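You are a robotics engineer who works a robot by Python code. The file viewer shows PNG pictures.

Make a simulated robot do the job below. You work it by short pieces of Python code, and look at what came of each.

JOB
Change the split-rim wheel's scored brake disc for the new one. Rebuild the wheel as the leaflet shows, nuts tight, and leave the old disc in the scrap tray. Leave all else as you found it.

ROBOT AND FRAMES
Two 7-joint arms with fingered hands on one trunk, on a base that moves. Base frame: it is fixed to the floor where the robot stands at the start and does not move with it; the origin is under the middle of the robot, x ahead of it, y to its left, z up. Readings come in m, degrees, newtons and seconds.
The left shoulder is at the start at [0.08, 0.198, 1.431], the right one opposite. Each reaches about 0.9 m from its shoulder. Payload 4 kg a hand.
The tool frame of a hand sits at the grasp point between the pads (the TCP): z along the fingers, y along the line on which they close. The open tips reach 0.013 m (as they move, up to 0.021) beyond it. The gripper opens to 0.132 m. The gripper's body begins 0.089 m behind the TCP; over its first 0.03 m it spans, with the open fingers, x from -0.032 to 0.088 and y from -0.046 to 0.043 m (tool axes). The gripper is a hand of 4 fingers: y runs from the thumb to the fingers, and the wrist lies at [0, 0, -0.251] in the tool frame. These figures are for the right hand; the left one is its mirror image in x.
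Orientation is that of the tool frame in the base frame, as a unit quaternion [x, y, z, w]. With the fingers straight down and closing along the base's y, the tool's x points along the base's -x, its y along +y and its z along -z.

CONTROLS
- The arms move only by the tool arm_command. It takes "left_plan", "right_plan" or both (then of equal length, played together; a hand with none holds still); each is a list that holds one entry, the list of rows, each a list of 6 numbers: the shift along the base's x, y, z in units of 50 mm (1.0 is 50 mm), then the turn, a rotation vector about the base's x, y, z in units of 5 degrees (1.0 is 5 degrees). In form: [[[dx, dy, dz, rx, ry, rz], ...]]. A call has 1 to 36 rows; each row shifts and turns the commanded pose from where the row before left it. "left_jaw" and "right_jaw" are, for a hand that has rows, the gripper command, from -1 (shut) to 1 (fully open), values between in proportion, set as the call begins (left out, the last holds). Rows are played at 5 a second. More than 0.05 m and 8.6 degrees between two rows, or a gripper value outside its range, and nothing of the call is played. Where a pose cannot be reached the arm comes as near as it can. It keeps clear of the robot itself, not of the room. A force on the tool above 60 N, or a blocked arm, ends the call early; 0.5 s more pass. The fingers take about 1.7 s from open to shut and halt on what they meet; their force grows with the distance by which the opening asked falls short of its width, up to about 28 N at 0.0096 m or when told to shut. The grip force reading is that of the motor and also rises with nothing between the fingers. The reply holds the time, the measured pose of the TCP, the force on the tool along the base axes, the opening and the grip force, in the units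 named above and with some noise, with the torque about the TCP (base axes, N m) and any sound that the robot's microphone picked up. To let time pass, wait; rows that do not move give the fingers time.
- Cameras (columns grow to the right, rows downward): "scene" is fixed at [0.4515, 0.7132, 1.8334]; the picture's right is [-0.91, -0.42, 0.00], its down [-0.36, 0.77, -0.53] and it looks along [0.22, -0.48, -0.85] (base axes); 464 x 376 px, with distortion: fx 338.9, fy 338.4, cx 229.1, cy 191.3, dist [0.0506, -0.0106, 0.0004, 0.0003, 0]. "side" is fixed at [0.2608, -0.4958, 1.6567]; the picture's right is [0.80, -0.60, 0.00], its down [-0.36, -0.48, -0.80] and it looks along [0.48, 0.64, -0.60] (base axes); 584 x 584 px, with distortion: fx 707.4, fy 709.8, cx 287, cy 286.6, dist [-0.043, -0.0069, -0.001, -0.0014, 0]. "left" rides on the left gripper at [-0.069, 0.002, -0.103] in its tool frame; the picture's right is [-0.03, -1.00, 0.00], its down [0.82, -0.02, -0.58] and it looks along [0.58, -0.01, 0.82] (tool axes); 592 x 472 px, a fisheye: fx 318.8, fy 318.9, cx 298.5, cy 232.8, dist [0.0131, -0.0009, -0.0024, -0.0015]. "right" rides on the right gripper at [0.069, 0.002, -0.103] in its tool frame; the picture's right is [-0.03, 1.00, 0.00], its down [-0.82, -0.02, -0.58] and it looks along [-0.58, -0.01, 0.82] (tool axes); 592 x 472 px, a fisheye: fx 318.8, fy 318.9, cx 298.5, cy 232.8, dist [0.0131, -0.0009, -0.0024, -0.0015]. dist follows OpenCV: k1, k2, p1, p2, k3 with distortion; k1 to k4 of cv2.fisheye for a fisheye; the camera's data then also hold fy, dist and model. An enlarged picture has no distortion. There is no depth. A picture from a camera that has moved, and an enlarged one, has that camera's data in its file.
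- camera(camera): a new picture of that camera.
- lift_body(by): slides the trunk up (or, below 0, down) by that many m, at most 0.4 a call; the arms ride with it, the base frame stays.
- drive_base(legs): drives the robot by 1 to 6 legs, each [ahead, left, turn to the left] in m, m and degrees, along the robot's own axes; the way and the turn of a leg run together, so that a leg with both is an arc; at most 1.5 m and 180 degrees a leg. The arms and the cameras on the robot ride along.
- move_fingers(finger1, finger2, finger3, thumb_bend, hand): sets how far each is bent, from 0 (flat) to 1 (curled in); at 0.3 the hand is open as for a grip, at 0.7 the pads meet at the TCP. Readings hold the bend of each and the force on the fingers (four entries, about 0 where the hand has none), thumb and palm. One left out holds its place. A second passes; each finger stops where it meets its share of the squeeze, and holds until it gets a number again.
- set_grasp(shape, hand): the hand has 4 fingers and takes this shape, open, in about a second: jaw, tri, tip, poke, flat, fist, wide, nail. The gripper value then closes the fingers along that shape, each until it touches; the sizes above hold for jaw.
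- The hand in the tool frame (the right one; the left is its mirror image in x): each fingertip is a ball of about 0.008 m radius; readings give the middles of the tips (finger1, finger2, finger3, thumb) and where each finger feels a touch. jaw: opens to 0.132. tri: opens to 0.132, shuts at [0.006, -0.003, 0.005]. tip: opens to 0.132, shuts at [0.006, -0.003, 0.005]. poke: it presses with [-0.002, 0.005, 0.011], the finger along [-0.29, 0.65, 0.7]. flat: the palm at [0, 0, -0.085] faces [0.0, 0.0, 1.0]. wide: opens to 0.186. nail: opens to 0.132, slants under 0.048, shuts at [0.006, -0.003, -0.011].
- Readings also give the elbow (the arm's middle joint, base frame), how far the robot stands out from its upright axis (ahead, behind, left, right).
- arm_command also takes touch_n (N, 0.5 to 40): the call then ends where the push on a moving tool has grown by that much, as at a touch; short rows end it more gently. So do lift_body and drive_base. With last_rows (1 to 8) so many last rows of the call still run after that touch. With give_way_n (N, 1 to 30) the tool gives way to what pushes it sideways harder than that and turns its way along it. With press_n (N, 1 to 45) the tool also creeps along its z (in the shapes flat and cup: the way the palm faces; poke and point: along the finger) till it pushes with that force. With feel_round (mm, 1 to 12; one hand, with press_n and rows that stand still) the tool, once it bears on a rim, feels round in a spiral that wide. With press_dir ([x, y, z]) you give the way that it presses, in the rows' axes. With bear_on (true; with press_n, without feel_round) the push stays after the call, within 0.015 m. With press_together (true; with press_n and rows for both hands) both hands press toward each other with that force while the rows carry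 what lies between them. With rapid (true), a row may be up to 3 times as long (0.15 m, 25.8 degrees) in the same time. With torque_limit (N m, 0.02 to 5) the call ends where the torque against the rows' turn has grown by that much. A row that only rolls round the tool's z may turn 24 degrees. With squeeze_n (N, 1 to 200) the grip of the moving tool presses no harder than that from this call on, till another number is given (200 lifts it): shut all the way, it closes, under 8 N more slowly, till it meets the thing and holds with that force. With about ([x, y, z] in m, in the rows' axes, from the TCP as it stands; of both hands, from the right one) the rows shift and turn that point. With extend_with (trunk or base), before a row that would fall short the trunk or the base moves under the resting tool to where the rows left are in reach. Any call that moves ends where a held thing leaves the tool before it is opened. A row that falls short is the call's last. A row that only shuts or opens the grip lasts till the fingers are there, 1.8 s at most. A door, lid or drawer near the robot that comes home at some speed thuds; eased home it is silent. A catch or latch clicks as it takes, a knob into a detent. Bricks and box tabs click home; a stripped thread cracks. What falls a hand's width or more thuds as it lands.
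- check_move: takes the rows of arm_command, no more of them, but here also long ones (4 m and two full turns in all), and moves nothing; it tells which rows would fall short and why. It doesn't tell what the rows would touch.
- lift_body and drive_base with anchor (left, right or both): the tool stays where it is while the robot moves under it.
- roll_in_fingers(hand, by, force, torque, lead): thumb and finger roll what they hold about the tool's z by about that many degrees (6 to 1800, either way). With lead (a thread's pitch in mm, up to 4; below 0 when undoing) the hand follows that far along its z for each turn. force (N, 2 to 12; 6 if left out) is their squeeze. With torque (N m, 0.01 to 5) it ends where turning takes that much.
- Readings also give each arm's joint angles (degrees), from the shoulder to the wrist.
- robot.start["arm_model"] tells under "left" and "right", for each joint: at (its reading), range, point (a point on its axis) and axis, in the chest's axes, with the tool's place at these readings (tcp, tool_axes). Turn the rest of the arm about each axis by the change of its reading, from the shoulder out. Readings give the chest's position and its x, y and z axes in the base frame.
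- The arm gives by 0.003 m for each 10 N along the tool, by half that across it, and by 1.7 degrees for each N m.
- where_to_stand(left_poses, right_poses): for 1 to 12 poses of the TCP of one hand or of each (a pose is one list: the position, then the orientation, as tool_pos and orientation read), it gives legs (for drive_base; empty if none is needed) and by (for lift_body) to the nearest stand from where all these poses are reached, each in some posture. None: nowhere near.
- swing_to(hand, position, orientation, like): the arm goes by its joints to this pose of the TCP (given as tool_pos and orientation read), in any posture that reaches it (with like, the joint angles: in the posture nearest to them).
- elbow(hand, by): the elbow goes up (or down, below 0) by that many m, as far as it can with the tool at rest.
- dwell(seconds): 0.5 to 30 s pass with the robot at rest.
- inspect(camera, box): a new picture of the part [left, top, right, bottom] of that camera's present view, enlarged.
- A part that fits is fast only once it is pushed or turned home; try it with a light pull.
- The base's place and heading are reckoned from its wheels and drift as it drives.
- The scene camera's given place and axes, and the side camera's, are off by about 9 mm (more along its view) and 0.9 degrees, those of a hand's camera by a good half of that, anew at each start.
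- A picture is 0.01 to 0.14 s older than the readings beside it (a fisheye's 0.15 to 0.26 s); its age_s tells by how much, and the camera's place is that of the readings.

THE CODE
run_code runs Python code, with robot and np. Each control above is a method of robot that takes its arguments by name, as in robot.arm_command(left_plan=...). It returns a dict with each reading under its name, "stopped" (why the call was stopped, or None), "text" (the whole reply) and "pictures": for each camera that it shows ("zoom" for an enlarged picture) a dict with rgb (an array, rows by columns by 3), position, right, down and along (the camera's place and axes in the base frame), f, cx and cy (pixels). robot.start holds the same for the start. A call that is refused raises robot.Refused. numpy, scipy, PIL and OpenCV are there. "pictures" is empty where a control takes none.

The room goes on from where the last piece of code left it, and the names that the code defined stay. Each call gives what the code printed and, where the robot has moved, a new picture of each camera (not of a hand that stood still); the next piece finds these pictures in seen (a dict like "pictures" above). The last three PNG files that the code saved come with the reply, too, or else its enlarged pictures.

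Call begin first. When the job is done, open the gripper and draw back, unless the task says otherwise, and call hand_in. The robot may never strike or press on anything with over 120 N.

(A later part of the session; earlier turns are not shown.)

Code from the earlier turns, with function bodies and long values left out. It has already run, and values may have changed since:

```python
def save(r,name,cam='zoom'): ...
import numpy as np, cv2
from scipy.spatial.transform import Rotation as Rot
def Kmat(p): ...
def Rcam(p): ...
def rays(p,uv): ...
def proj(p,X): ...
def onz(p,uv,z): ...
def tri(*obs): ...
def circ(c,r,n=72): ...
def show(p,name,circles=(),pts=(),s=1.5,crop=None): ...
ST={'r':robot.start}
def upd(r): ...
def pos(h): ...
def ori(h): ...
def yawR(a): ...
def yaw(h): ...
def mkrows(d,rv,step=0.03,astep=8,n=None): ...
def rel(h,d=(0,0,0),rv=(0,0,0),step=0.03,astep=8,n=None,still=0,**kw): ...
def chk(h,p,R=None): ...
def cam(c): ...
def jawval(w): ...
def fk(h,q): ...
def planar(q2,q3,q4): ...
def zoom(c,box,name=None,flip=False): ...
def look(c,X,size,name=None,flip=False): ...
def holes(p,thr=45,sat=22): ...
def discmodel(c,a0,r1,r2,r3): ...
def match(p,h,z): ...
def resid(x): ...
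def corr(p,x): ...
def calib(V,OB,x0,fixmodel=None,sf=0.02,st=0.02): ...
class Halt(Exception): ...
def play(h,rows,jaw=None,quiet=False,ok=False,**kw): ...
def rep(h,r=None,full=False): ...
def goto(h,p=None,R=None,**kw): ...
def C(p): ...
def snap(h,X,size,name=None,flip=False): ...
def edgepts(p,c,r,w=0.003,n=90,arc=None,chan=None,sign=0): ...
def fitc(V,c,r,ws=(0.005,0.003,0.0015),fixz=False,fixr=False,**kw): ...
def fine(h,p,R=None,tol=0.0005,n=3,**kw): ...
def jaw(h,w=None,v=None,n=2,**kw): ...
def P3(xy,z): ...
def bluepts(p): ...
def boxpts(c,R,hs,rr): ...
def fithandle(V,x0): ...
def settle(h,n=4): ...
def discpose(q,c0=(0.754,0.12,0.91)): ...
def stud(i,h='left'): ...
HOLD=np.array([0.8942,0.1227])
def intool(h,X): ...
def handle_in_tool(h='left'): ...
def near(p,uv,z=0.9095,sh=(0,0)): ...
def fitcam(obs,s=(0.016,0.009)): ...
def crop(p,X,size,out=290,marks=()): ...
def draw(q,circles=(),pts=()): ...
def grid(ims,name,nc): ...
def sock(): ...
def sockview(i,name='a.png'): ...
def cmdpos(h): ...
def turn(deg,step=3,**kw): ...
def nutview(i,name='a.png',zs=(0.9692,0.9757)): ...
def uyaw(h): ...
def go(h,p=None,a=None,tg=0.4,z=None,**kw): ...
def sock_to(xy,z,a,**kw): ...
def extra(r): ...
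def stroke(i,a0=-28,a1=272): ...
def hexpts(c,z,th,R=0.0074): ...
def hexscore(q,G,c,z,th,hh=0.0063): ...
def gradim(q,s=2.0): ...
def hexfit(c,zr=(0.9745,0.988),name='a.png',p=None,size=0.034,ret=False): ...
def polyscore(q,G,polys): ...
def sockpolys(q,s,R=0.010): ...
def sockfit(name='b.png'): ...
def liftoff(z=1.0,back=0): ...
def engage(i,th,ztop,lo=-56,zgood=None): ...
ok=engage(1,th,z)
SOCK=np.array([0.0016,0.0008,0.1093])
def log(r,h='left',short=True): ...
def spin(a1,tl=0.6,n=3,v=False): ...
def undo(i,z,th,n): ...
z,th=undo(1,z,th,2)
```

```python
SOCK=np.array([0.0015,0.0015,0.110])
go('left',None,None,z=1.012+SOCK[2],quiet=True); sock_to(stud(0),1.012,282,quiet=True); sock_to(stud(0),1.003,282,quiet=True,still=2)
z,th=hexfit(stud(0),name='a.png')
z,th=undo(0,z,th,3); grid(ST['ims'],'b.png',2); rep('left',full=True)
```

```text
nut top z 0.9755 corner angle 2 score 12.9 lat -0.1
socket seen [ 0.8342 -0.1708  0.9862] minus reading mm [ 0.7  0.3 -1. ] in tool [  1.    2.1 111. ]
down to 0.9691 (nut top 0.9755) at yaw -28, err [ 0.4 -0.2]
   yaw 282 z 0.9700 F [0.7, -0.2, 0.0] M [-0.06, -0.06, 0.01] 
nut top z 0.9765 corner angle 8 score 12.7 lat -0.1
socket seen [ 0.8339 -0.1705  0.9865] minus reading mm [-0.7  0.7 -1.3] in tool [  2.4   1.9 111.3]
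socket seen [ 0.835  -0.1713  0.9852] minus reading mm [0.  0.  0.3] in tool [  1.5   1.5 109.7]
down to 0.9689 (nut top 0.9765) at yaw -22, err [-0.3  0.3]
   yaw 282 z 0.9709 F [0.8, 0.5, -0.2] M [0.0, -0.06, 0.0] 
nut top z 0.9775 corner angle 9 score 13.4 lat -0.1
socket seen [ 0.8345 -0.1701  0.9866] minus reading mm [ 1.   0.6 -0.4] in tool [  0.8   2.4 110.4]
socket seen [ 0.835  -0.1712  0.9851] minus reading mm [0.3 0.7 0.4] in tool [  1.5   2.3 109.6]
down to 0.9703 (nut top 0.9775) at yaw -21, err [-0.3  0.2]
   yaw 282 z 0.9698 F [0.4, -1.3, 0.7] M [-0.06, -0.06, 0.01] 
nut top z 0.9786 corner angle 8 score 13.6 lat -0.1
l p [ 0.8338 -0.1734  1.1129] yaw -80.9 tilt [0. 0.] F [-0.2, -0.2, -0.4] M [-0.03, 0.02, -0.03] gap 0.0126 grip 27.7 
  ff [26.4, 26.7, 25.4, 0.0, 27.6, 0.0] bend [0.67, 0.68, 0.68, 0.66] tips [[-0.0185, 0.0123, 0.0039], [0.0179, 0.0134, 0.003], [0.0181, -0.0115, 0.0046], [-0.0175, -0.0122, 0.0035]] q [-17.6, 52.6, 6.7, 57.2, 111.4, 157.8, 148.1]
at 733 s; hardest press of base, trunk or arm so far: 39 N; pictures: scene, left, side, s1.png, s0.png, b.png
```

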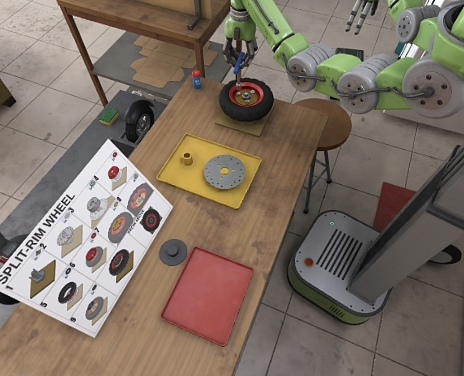

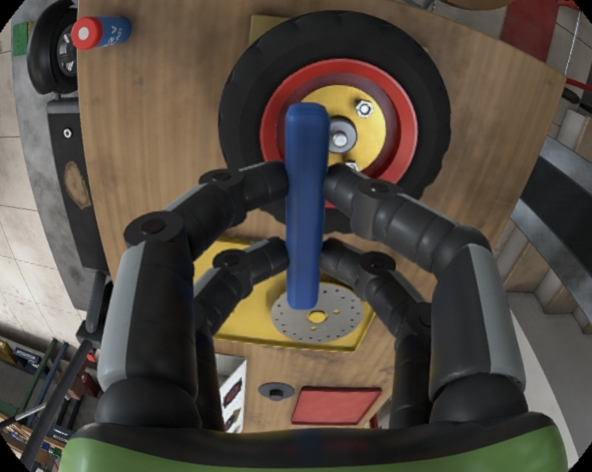

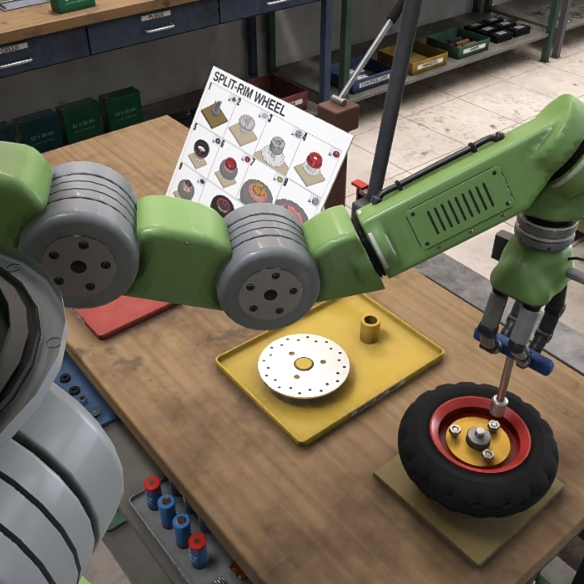

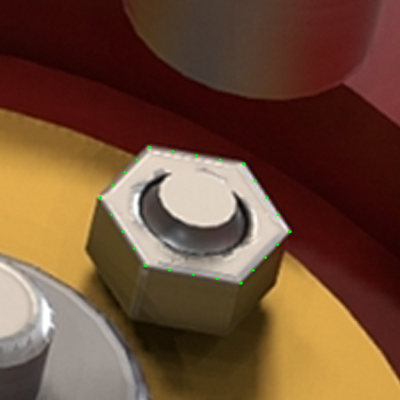

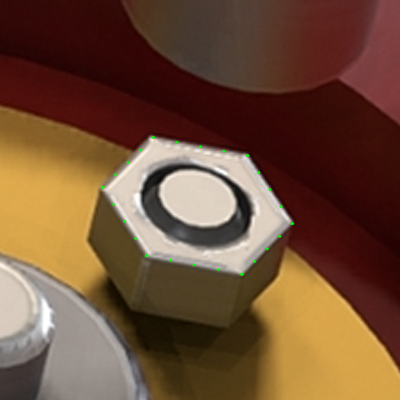

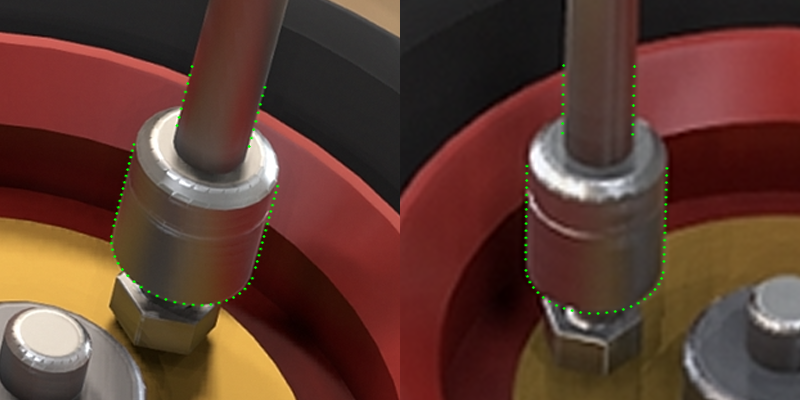

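```python
z,th=undo(0,z,th,3)
go('left',None,None,z=1.02+SOCK[2],quiet=True)
sock_to((0.84,-0.03),1.02,180,quiet=True); sock_to((0.8935,0.1227),0.96,90.8,quiet=True); sock_to((0.8935,0.1227),0.932,90.8,step=0.01,still=3)
s=sockfit('b.png')
ph=snap('side',[0.8935,0.1227,0.925],0.1); pq=snap('scene',[0.8935,0.1227,0.925],0.25)
grid([draw(crop(p,np.array([0.8935,0.1227,0.925]),0.06,400),[([0.8935,0.1227,0.9235],0.0108),(s,0.01)]) for p in (ph,pq)],'a.png',2)
```

```text
socket seen [ 0.834  -0.171   0.9872] minus reading mm [-0.6  1.  -0.4] in tool [  2.4   2.2 110.4]
socket seen [ 0.8349 -0.1708  0.9855] minus reading mm [-0.3  1.  -0.4] in tool [  2.2   2.3 110.4]
down to 0.9705 (nut top 0.9786) at yaw -22, err [-0.2 -0.2]
   yaw 282 z 0.9705 F [0.5, -0.4, 0.3] M [-0.08, -0.09, -0.06] 
nut top z 0.9796 corner angle 9 score 13.7 lat -0.1
socket seen [ 0.835  -0.1696  0.9876] minus reading mm [ 0.   0.3 -0.7] in tool [  1.6   1.8 110.7]
socket seen [ 0.8349 -0.1709  0.9857] minus reading mm [ 0.   0.7 -0.7] in tool [  1.7   2.2 110.7]
down to 0.9702 (nut top 0.9796) at yaw -21, err [-0.2 -0.1]
   yaw 282 z 0.9708 F [0.4, -1.0, 0.7] M [-0.02, -0.05, 0.0] 
nut top z 0.9806 corner angle 4 score 14.0 lat 0.1
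socket seen [ 0.8352 -0.1699  0.988 ] minus reading mm [0.3 1.6 0. ] in tool [  1.9   3.1 110. ]
socket seen [ 0.8342 -0.1704  0.9865] minus reading mm [ 0.3  0.  -0.3] in tool [  1.2   1.6 110.3]
socket seen [ 0.8348 -0.1714  0.9852] minus reading mm [ 0.4  1.7 -0.1] in tool [  1.9   3.2 110.1]
down to 0.9697 (nut top 0.9806) at yaw -26, err [-0.1  0.4]
   yaw 282 z 0.9707 F [0.4, 0.0, 0.7] M [-0.01, -0.06, -0.02] 
nut top z 0.9807 corner angle 5 score 14.0 lat 0.0
l p [0.8953 0.1236 1.0417] yaw 90.8 tilt [0.2 0.1] F [0.2, 0.0, -1.5] M [0.01, 0.0, -0.02] gap 0.0123 grip 28.1 
socket seen [0.8943 0.1239 0.9297] minus reading mm [ 0.   1.7 -2. ] in tool [ -0.2   1.5 112. ]
at 803 s; hardest press of base, trunk or arm so far: 39 N; pictures: scene, left, side, s0.png, b.png, a.png
```

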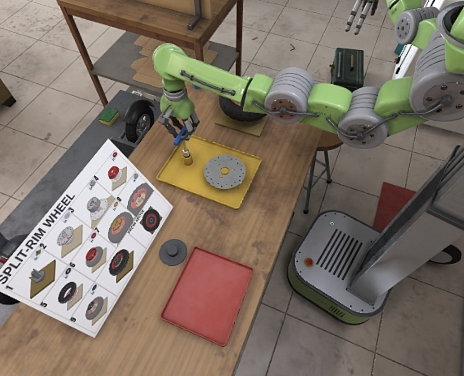

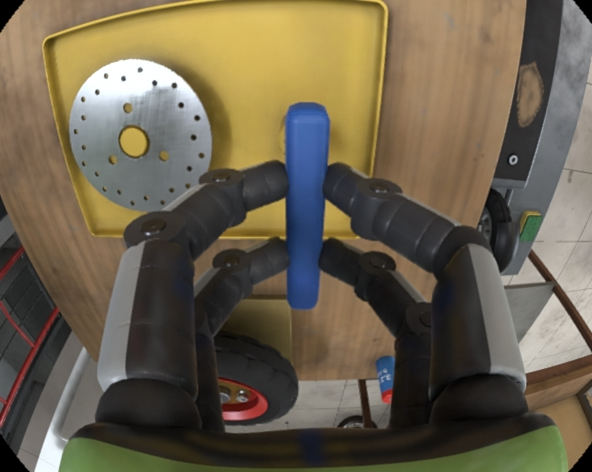

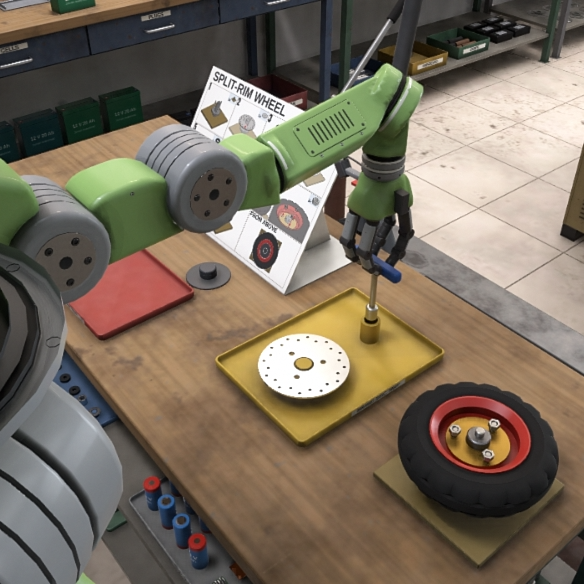

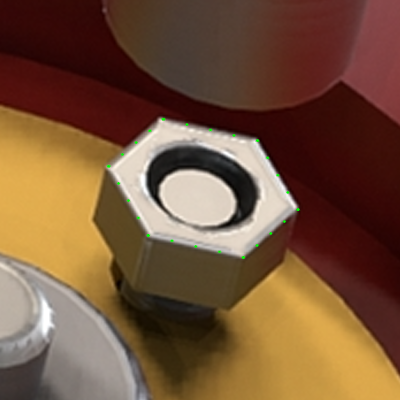

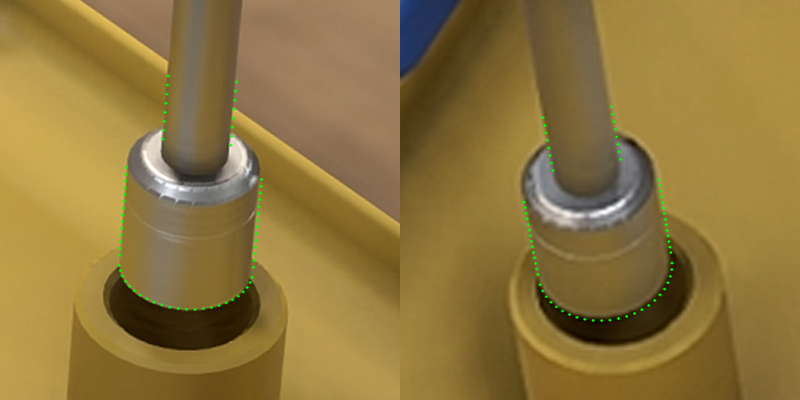

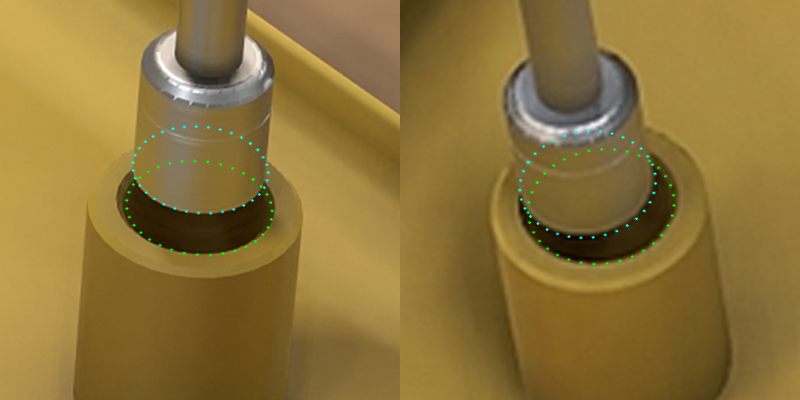

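```python
HOLDV=np.array([0.8935,0.1237])
rel('left',(-0.0006,-0.0002,-0.002),n=2,still=2,quiet=True)
r=rel('left',(0,0,-0.05),step=0.003,touch_n=4); print(sock())
if sock()[2]<0.89:
    jaw('left',0.05,n=8); look('side',P3(HOLD,0.96),0.2,'a.png')
```

```text
l p [0.8943 0.1237 0.9965] yaw 90.8 tilt [0.2 0.1] F [-0.8, 0.2, 0.1] M [-0.02, 0.03, -0.03] gap 0.0123 grip 28.2 STOP
[0.8933 0.1223 0.8865]
l p [0.8943 0.1249 0.9976] yaw 90.8 tilt [0.2 0.1] F [1.0, 0.3, 0.3] M [0.01, 0.0, 0.01] gap 0.0495 grip 0.0
at 811 s; hardest press of base, trunk or arm so far: 39 N; pictures: scene, left, side, a.png
```

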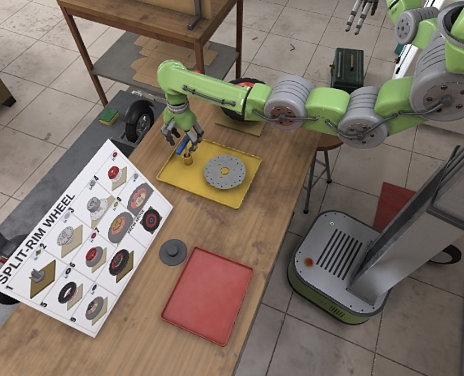

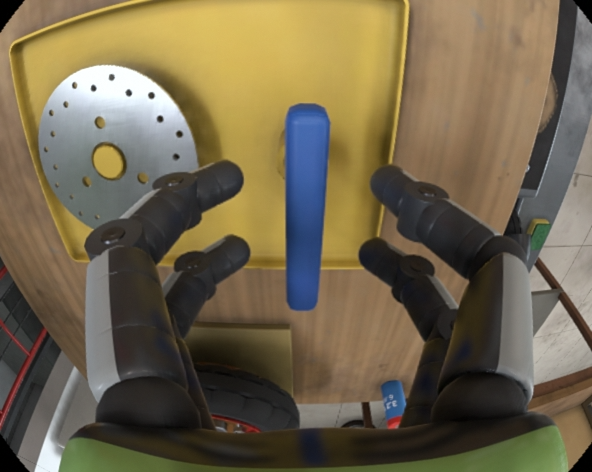

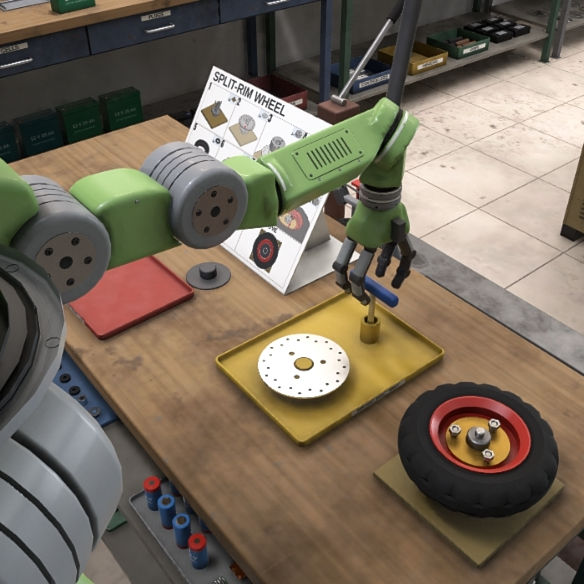

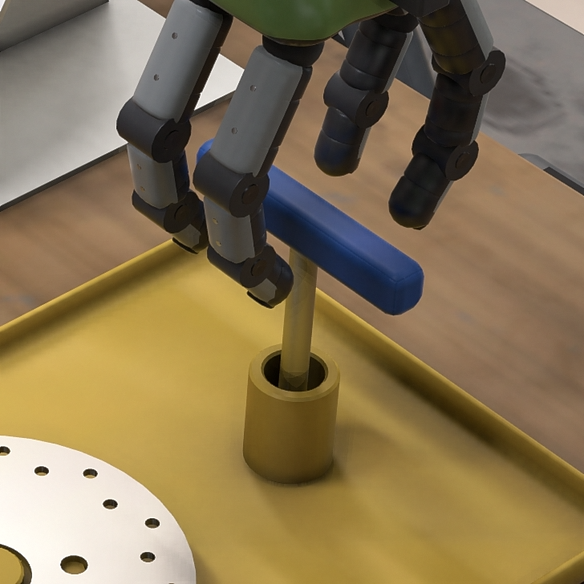

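```python
rel('left',(0,0,0.06),step=0.015,quiet=True)
def tiltR(psi,th): return yawR(psi)*Rot.from_euler('y',-th,degrees=True)
ACT=np.array([0.018,0,0.005])
def go2(h,p,R,pt=None,gain=1.0,**kw):
    p=np.asarray(p,float)
    if pt is not None: p=p-R.apply(pt)
    d=p-cmdpos(h); rv=(R*ori(h).inv()).as_rotvec(degrees=True)
    if np.linalg.norm(rv)<1.0: rv=rv*0.4
    return rel(h,d,rv,**kw)
def chk2(h,p,R,pt=None):
    p=np.asarray(p,float)
    if pt is not None: p=p-R.apply(pt)
    return chk(h,p,R).split('\n')[0]
def tip(h='left',pt=ACT): return pos(h)+ori(h).apply(pt)
go('left',[0.80,-0.10,1.07],2,jaw=jawval(0.024),quiet=True)
RA=tiltR(4,35)
print(chk2('left',P3(stud(0),1.02),RA,ACT),chk2('left',P3(stud(0),0.978),RA,ACT))
go2('left',P3(stud(0),1.03),RA,ACT,quiet=True); go2('left',P3(stud(0),1.0),RA,ACT,still=4,step=0.01); rep('left',full=True)
def tipview(X,name='a.png',size=0.07,pts=None,cams=('left','side','scene'),circles=()):
    ims=[]; T=[tip('left',t) for t in ST['r']['left_fingertips']]
    for c in cams:
        p=snap(c,X,{'left':size*1.3,'right':size*1.3,'side':max(0.11,size*1.3),'scene':0.25}[c]); q=crop(p,np.asarray(X),size,400); ims.append(draw(q,circles,T if pts is None else pts))
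    grid(ims,name,len(cams))
tipview(P3(stud(0),0.985),circles=[(P3(stud(0),0.9805),0.0074)])
```

```text
every row is in reach every row is in reach
l p [ 0.8461 -0.1687  1.0136] yaw 3.9 tilt [32.7  2.3] F [-0.5, 0.3, -0.5] M [-0.02, 0.01, -0.01] gap 0.0236 grip 0.0 
l p [ 0.8461 -0.1687  1.0136] yaw 3.9 tilt [32.7  2.3] F [-0.5, 0.3, -0.5] M [-0.02, 0.01, -0.01] gap 0.0236 grip 0.0 
  ff [0.1, 0.0, 0.0, 0.0, 0.0, 0.0] bend [0.63, 0.63, 0.63, 0.63] tips [[-0.0182, 0.0195, 0.005], [0.0177, 0.0201, 0.0049], [0.0183, -0.0197, 0.0046], [-0.018, -0.0198, 0.0054]] q [-25.5, 2.2, 59.2, 40.1, 131.9, 88.3, -75.7]
at 819 s; hardest press of base, trunk or arm so far: 39 N; pictures: scene, left, side, a.png
```

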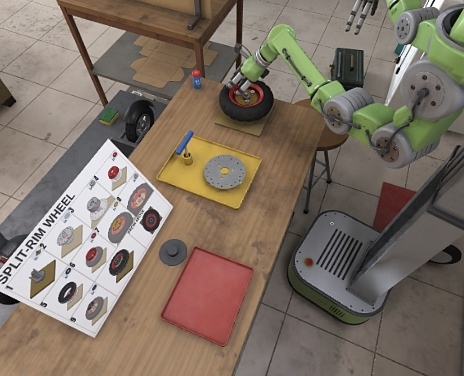

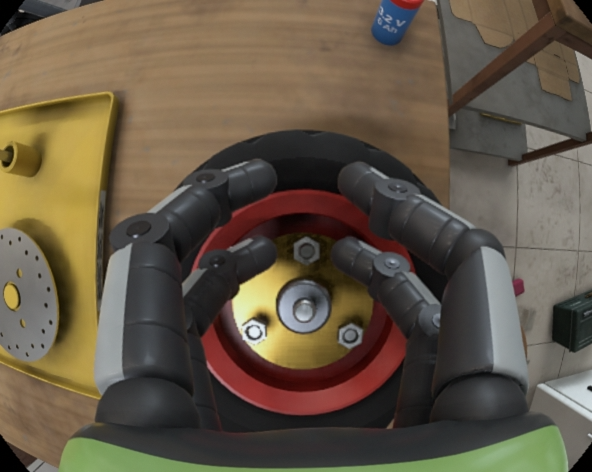

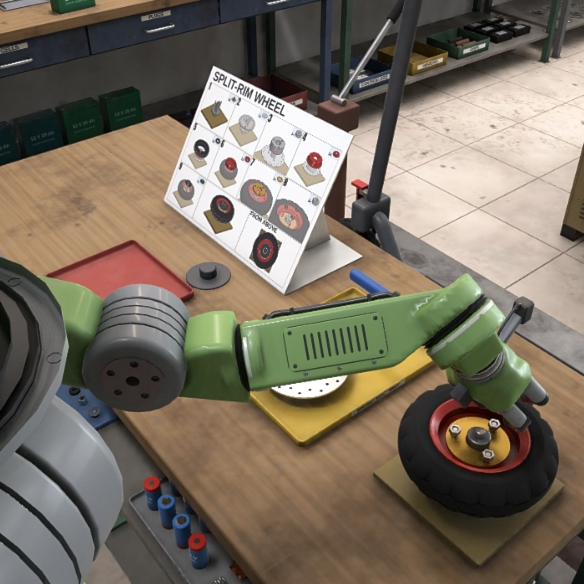

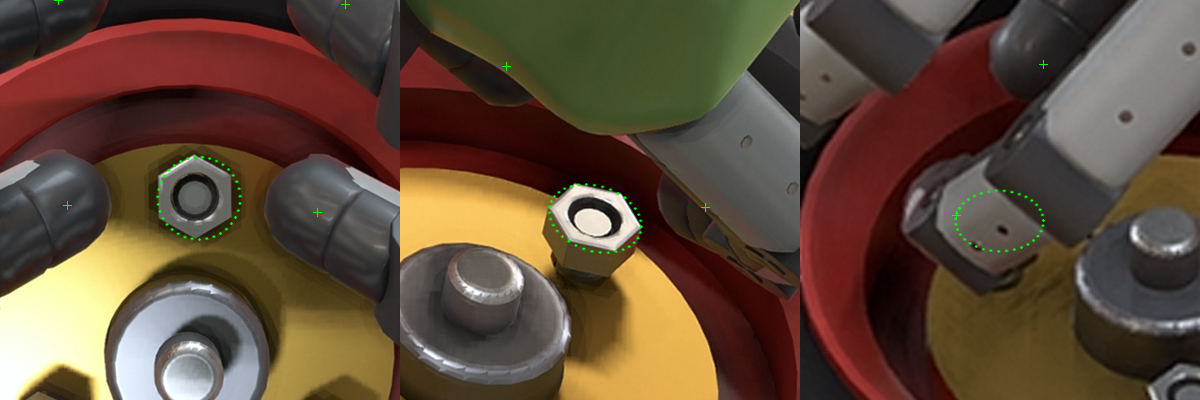

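```python
u=np.array([1.,0,0])
go2('left',P3(stud(0),0.990)-0.001*u,RA,ACT,still=1,step=0.005,quiet=True,jaw=jawval(0.021))
r=rel('left',(0,0,-0.0105),step=0.002,touch_n=2,still=2); print(tip())
tipview(P3(stud(0),0.980),circles=[(P3(stud(0),0.9805),0.0074)])
```

```text
l p [ 0.844  -0.1695  0.9956] yaw 3.9 tilt [32.7  2.3] F [-0.5, -0.2, 0.3] M [-0.01, 0.0, 0.01] gap 0.0207 grip 0.1 
[ 0.8321 -0.1703  0.9812]
at 822 s; hardest press of base, trunk or arm so far: 39 N; pictures: scene, left, side, a.png
```

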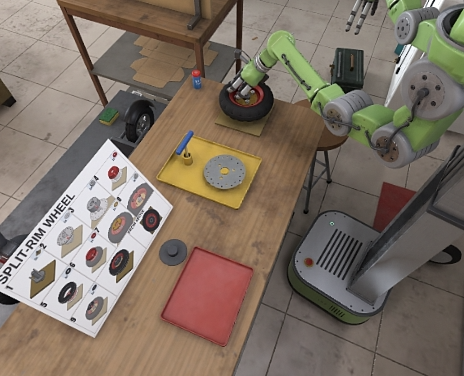

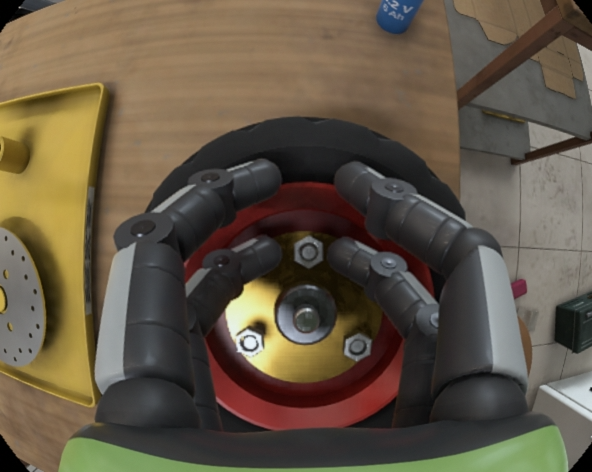

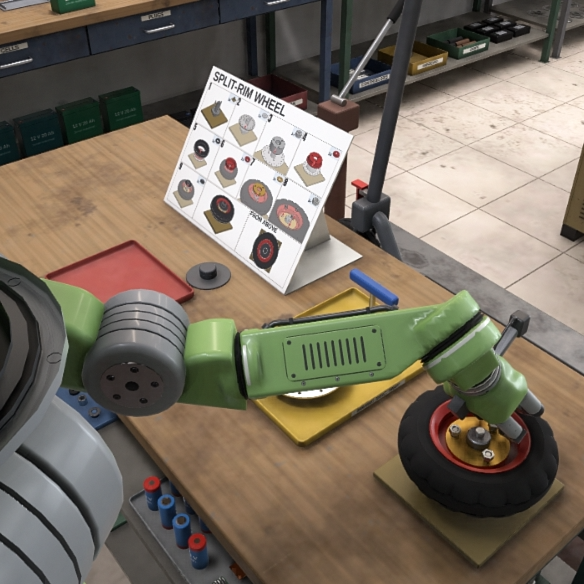

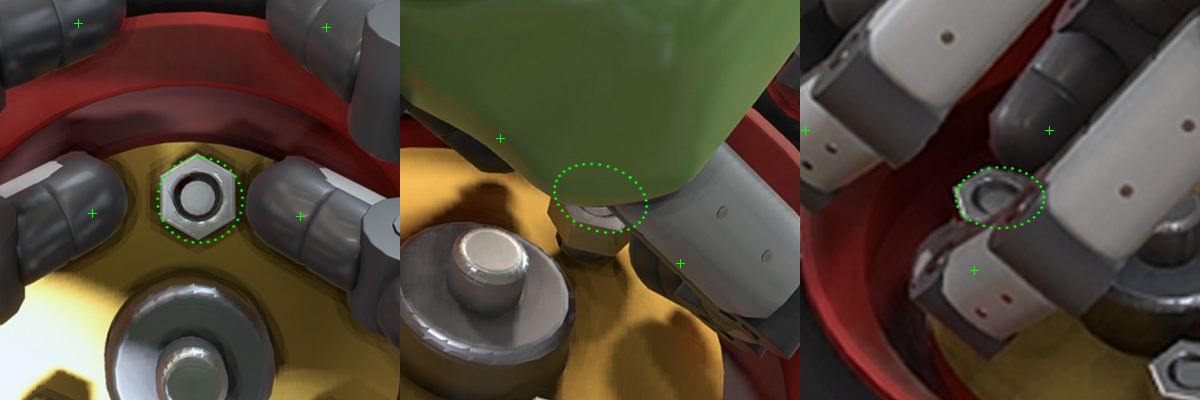

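```python
r=rel('left',(0.0004,-0.0016,-0.002),n=2,touch_n=2,still=2); print(tip())
jaw('left',v=-1,squeeze_n=6,n=10); rep('left',full=True)
tipview(P3(stud(0),0.980),'a.png',circles=[(P3(stud(0),0.9805),0.0074)])
r=rel('left',(0,0,0.012),step=0.001,touch_n=3); rep('left',full=True)
tipview(tip(),'b.png')
```

```text
l p [ 0.8459 -0.1708  0.993 ] yaw 3.9 tilt [32.7  2.3] F [0.0, 0.3, -1.9] M [0.01, -0.01, 0.01] gap 0.0207 grip 0.0 
[ 0.834  -0.1716  0.9786]
l p [ 0.8459 -0.1706  0.9931] yaw 3.8 tilt [32.7  2.3] F [-0.5, 0.2, 0.6] M [0.02, -0.03, 0.0] gap 0.0033 grip 6.1 
l p [ 0.8459 -0.1706  0.9931] yaw 3.8 tilt [32.7  2.3] F [-0.5, 0.2, 0.6] M [0.02, -0.03, 0.0] gap 0.0033 grip 6.1 
  ff [0.0, 6.2, 5.5, 0.0, 0.0, 0.0] bend [0.71, 0.68, 0.67, 0.7] tips [[-0.0178, 0.0043, 0.0043], [0.0178, 0.0121, 0.0043], [0.0179, -0.0129, 0.0048], [-0.0176, -0.0068, 0.0037]] q [-25.7, 2.9, 56.3, 39.6, 132.7, 85.2, -73.3]
l p [ 0.8454 -0.1712  1.0038] yaw 3.9 tilt [32.7  2.3] F [0.3, 0.1, -0.1] M [0.0, 0.01, -0.01] gap 0.0031 grip 6.3 
l p [ 0.8454 -0.1712  1.0038] yaw 3.9 tilt [32.7  2.3] F [0.3, 0.1, -0.1] M [0.0, 0.01, -0.01] gap 0.0031 grip 6.3 
  ff [0.1, 5.8, 5.8, 0.1, 0.2, 0.1] bend [0.71, 0.68, 0.67, 0.7] tips [[-0.0178, 0.0043, 0.0043], [0.0178, 0.0121, 0.0043], [0.0179, -0.0129, 0.0048], [-0.0176, -0.0068, 0.0037]] q [-25.7, 2.5, 57.7, 40.0, 132.3, 86.9, -74.5]
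at 828 s; hardest press of base, trunk or arm so far: 39 N; pictures: scene, left, side, a.png, b.png
```

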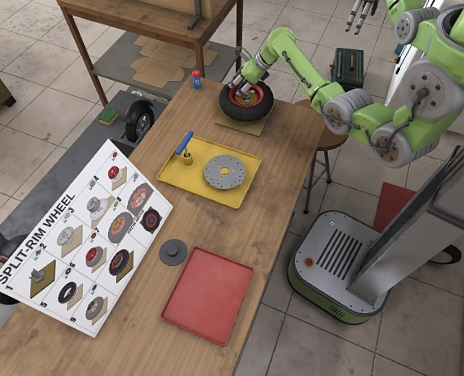

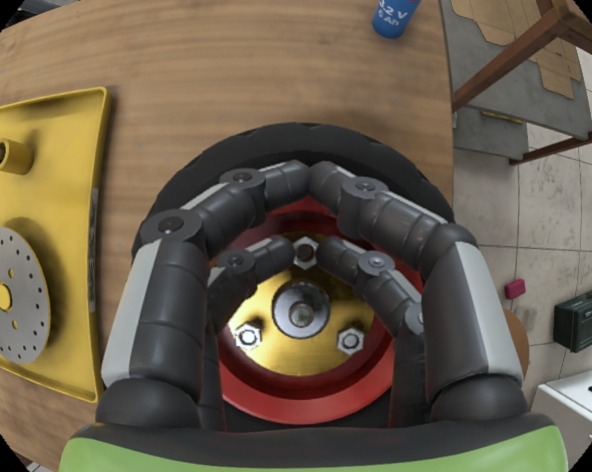

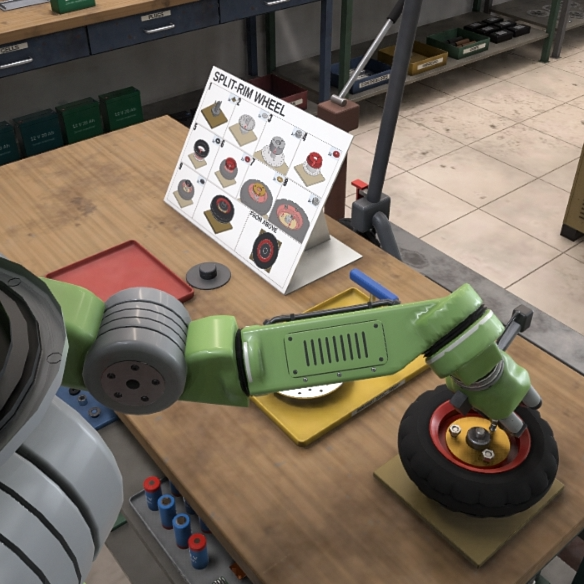

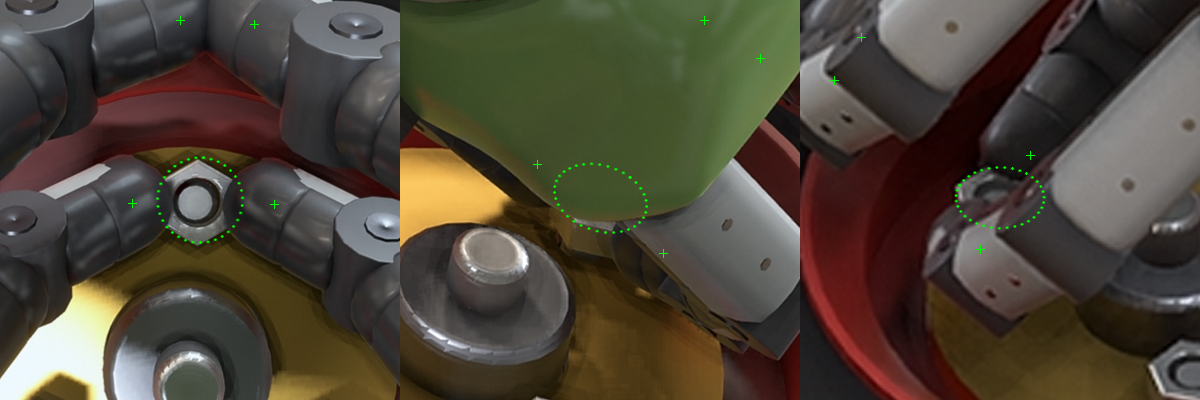

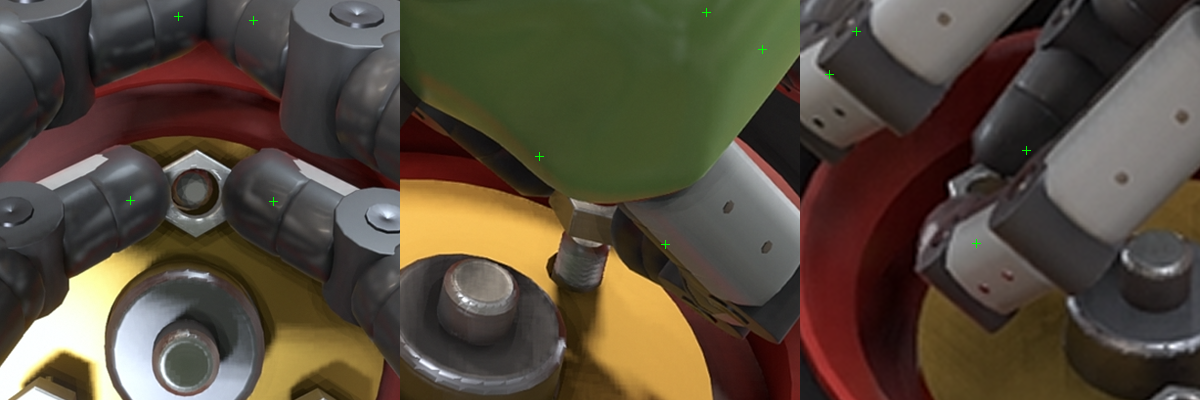

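```python
NP=[np.array([0.785,0.30]),np.array([0.75,0.30]),np.array([0.715,0.30])]
rel('left',(0,0,0.04),step=0.01,quiet=True)
R0=tiltR(4,35)
print(chk2('left',P3((0.82,0.10),1.03),R0,ACT),chk2('left',P3(NP[0],1.0),R0,ACT),chk2('left',P3(NP[0],0.89),R0,ACT))
go2('left',P3((0.81,-0.02),1.035),R0,ACT,quiet=True); go2('left',P3((0.81,0.20),1.035),R0,ACT,quiet=True); rep('left',full=True)
go2('left',P3(NP[0],1.0),R0,ACT,quiet=True); go2('left',P3(NP[0],0.905),R0,ACT,step=0.015,still=2)
r=rel('left',(0,0,-0.022),step=0.0015,touch_n=2); print(tip()); rep('left',full=True)
tipview(tip(),'a.png')
```

```text
every row is in reach every row is in reach left hand would fall short: row 6 (row 6: joint 3, 5 at its end (1 is at the shoulder); short by 0.063 m and 1.0 degrees; another posture of the arm reaches the last pose; with extend_with the robot looks for a place from which the rows are in reach)
l p [0.8223 0.2009 1.0499] yaw 4.3 tilt [32.6  2.4] F [-0.4, 0.1, -0.4] M [0.02, 0.02, 0.0] gap 0.0031 grip 6.3 
  ff [0.0, 5.8, 5.8, 0.1, 0.0, 0.0] bend [0.71, 0.68, 0.67, 0.7] tips [[-0.0178, 0.0043, 0.0043], [0.0178, 0.0121, 0.0043], [0.0179, -0.0129, 0.0048], [-0.018, -0.006, 0.0041]] q [24.0, -26.2, 75.9, 60.8, 159.2, 90.5, -126.3]
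  > left hand out of reach, approached as far as the arm can: row 6 (row 6: joint 3, 5 at its end (1 is at the shoulder); short by 0.009 m and 1.0 degrees)
l p [0.797  0.3    0.9412] yaw 4.7 tilt [31.9  3.1] F [1.3, 0.3, -0.2] M [0.01, 0.02, 0.01] gap 0.0031 grip 6.0 
  ff [0.0, 5.7, 5.8, 0.1, 0.0, 0.0] bend [0.71, 0.68, 0.67, 0.7] tips [[-0.0178, 0.0043, 0.0043], [0.0178, 0.0121, 0.0043], [0.0179, -0.0129, 0.0048], [-0.018, -0.006, 0.0041]] q [38.6, 3.5, 13.2, 94.4, 164.4, 95.0, -141.5]
Traceback (most recent call last):
  File "code69", line 7, in <module>
    go2('left',P3(NP[0],1.0),R0,ACT,quiet=True); go2('left',P3(NP[0],0.905),R0,ACT,step=0.015,still=2)
                                                 ~~~^^^^^^^^^^^^^^^^^^^^^^^^^^^^^^^^^^^^^^^^^^^^^^^^^^
  File "code66", line 10, in go2
    return rel(h,d,rv,**kw)
  File "code24", line 10, in play
    if bad: rep(h,r,True); raise Halt(str(r['stopped']))
                           ^^^^^^^^^^^^^^^^^^^^^^^^^^^^^
Halt: None
at 837 s; hardest press of base, trunk or arm so far: 39 N; pictures: scene, left, side
```

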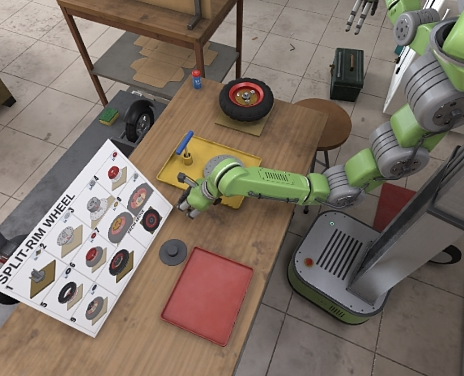

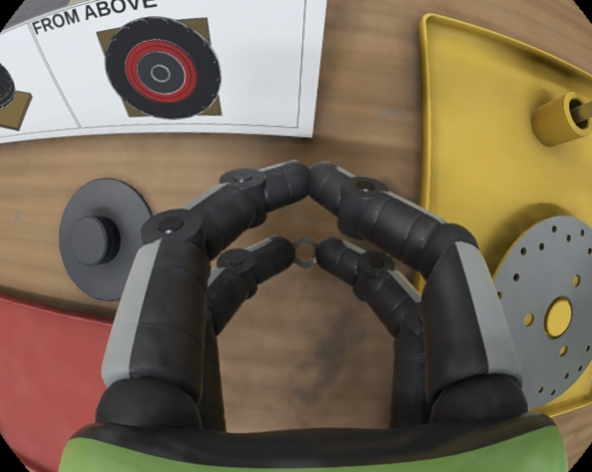

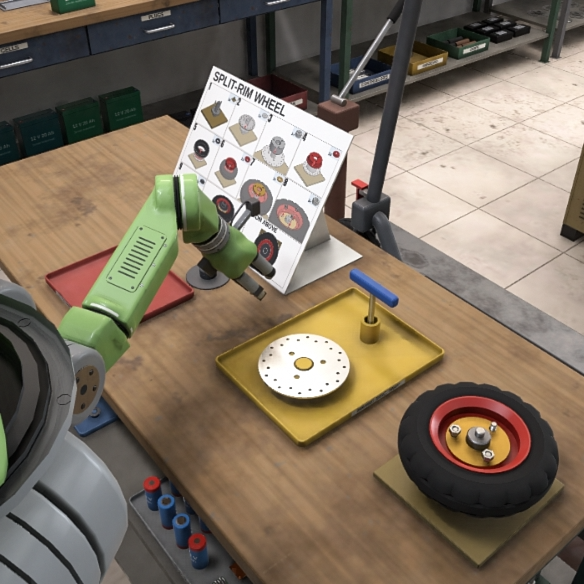

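```python
R0=tiltR(55,35)
print(chk2('left',P3(NP[0],0.95),R0,ACT),chk2('left',P3(NP[0],0.885),R0,ACT))
go2('left',P3(NP[0],0.95),R0,ACT); print(chk2('left',P3(NP[0],0.885),R0,ACT))
go2('left',P3(NP[0],0.905),R0,ACT,step=0.015,still=2)
r=rel('left',(0,0,-0.022),step=0.0015,touch_n=2); print(tip()); rep('left',full=True)
tipview(tip(),'a.png')
```

```text
every row is in reach every row is in reach
l p [0.7931 0.3094 0.963 ] yaw 55.0 tilt [18.8 27. ] F [0.3, 0.6, 0.6] M [0.03, 0.03, 0.0] gap 0.0031 grip 5.6 
every row is in reach
l p [0.791  0.3095 0.9194] yaw 54.9 tilt [18.9 27. ] F [-1.3, 0.7, -0.4] M [-0.01, -0.01, -0.01] gap 0.0031 grip 5.9 
l p [0.7912 0.3092 0.904 ] yaw 54.9 tilt [18.9 27. ] F [0.2, 0.3, 2.0] M [0.04, -0.02, -0.01] gap 0.0031 grip 6.6 STOP
[0.7844 0.2995 0.8896]
l p [0.7912 0.3092 0.904 ] yaw 54.9 tilt [18.9 27. ] F [0.2, 0.3, 2.0] M [0.04, -0.02, -0.01] gap 0.0031 grip 6.6 STOP
  ff [0.1, 6.2, 6.3, 0.1, 0.0, 0.0] bend [0.71, 0.68, 0.67, 0.7] tips [[-0.0178, 0.0043, 0.0043], [0.0178, 0.0121, 0.0043], [0.0179, -0.0129, 0.0048], [-0.018, -0.006, 0.0041]] q [23.1, 6.2, 10.2, 86.2, 129.9, 90.7, -74.9]
at 843 s; hardest press of base, trunk or arm so far: 39 N; pictures: scene, left, side, a.png
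```

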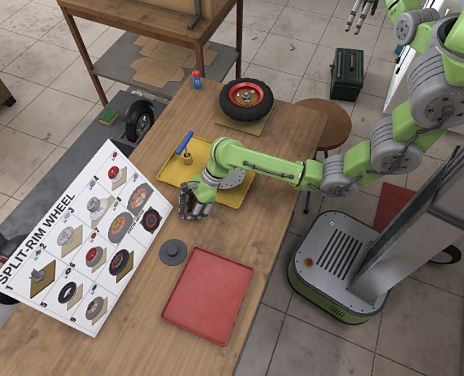

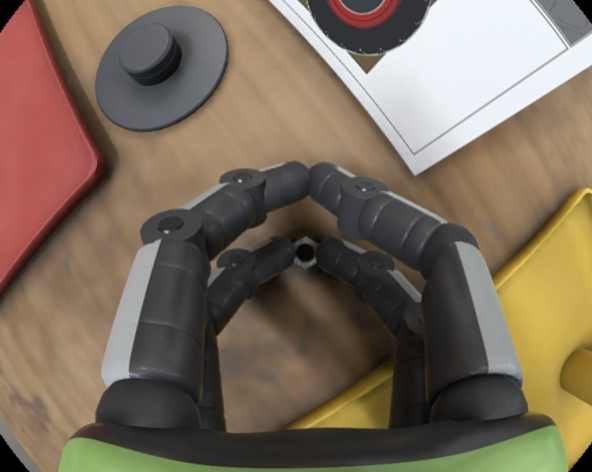

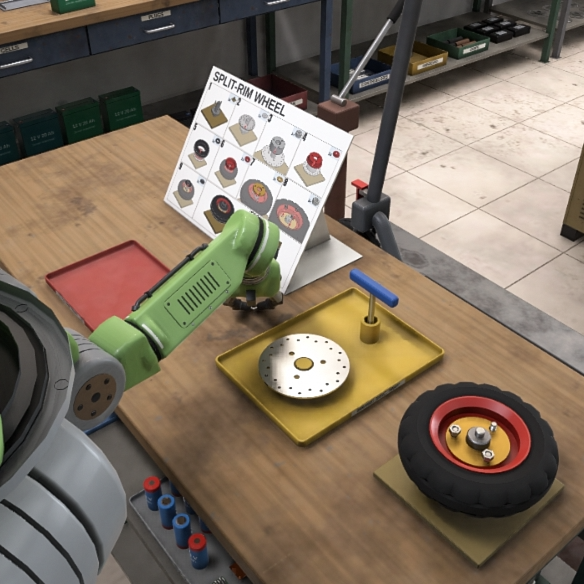

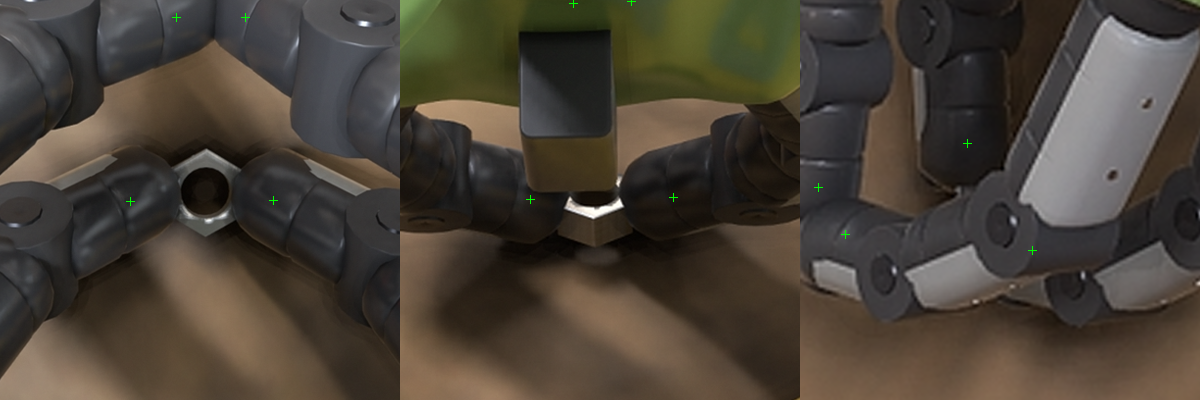

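```python
rel('left',(0,0,0.0003),quiet=True)
jaw('left',0.021,n=8); rep('left',full=True)
tipview(tip(),'a.png')
play('left',[[0]*6]*3,press_n=2,press_dir=[0,0,-1]); print(tip())
jaw('left',v=-1,squeeze_n=5,n=10,press_n=2,press_dir=[0,0,-1]); rep('left',full=True)
rel('left',(0,0,0.008),step=0.001,still=4); rep('left',full=True)
tipview(tip(),'b.png')
```

```text
l p [0.7912 0.3094 0.9039] yaw 54.9 tilt [18.9 27. ] F [-0.2, -0.6, 0.5] M [-0.02, 0.03, 0.01] gap 0.0227 grip 0.1 
l p [0.7912 0.3094 0.9039] yaw 54.9 tilt [18.9 27. ] F [-0.2, -0.6, 0.5] M [-0.02, 0.03, 0.01] gap 0.0227 grip 0.1 
  ff [0.0, 0.0, 0.1, 0.0, 0.1, 0.1] bend [0.64, 0.64, 0.63, 0.63] tips [[-0.0183, 0.019, 0.0053], [0.0185, 0.018, 0.0047], [0.0171, -0.019, 0.0051], [-0.0185, -0.0177, 0.0049]] q [23.1, 6.2, 10.2, 86.1, 130.0, 90.6, -74.8]
l p [0.7911 0.3092 0.9038] yaw 54.8 tilt [19.  27.1] F [0.9, -0.5, 3.3] M [-0.04, -0.02, -0.02] gap 0.0228 grip 0.1 
[0.7843 0.2996 0.8893]
l p [0.7909 0.3098 0.9072] yaw 54.8 tilt [18.9 27. ] F [-0.2, 0.9, 2.5] M [-0.01, -0.01, 0.03] gap 0.0003 grip 4.5 
l p [0.7909 0.3098 0.9072] yaw 54.8 tilt [18.9 27. ] F [-0.2, 0.9, 2.5] M [-0.01, -0.01, 0.03] gap 0.0003 grip 4.5 
  ff [0.0, 3.7, 3.6, 0.0, 0.0, 0.1] bend [0.71, 0.7, 0.7, 0.7] tips [[-0.0181, 0.0076, 0.0051], [0.0178, 0.0091, 0.0033], [0.0182, -0.0089, 0.0032], [-0.0179, -0.0048, 0.0052]] q [23.1, 6.0, 10.4, 86.4, 129.8, 91.1, -75.1]
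l p [0.7923 0.3086 0.9137] yaw 54.8 tilt [18.9 27. ] F [0.5, 0.1, 0.1] M [0.01, 0.01, 0.0] gap 0.0003 grip 4.8 
l p [0.7923 0.3086 0.9137] yaw 54.8 tilt [18.9 27. ] F [0.5, 0.1, 0.1] M [0.01, 0.01, 0.0] gap 0.0003 grip 4.8 
  ff [0.0, 2.9, 2.8, 0.0, 0.0, 0.1] bend [0.71, 0.7, 0.7, 0.7] tips [[-0.0181, 0.0076, 0.0051], [0.0178, 0.0091, 0.0033], [0.0182, -0.0089, 0.0032], [-0.0179, -0.0048, 0.0052]] q [23.1, 6.0, 11.1, 86.9, 129.4, 92.4, -76.2]
at 852 s; hardest press of base, trunk or arm so far: 39 N; pictures: scene, left, side, a.png, b.png
```

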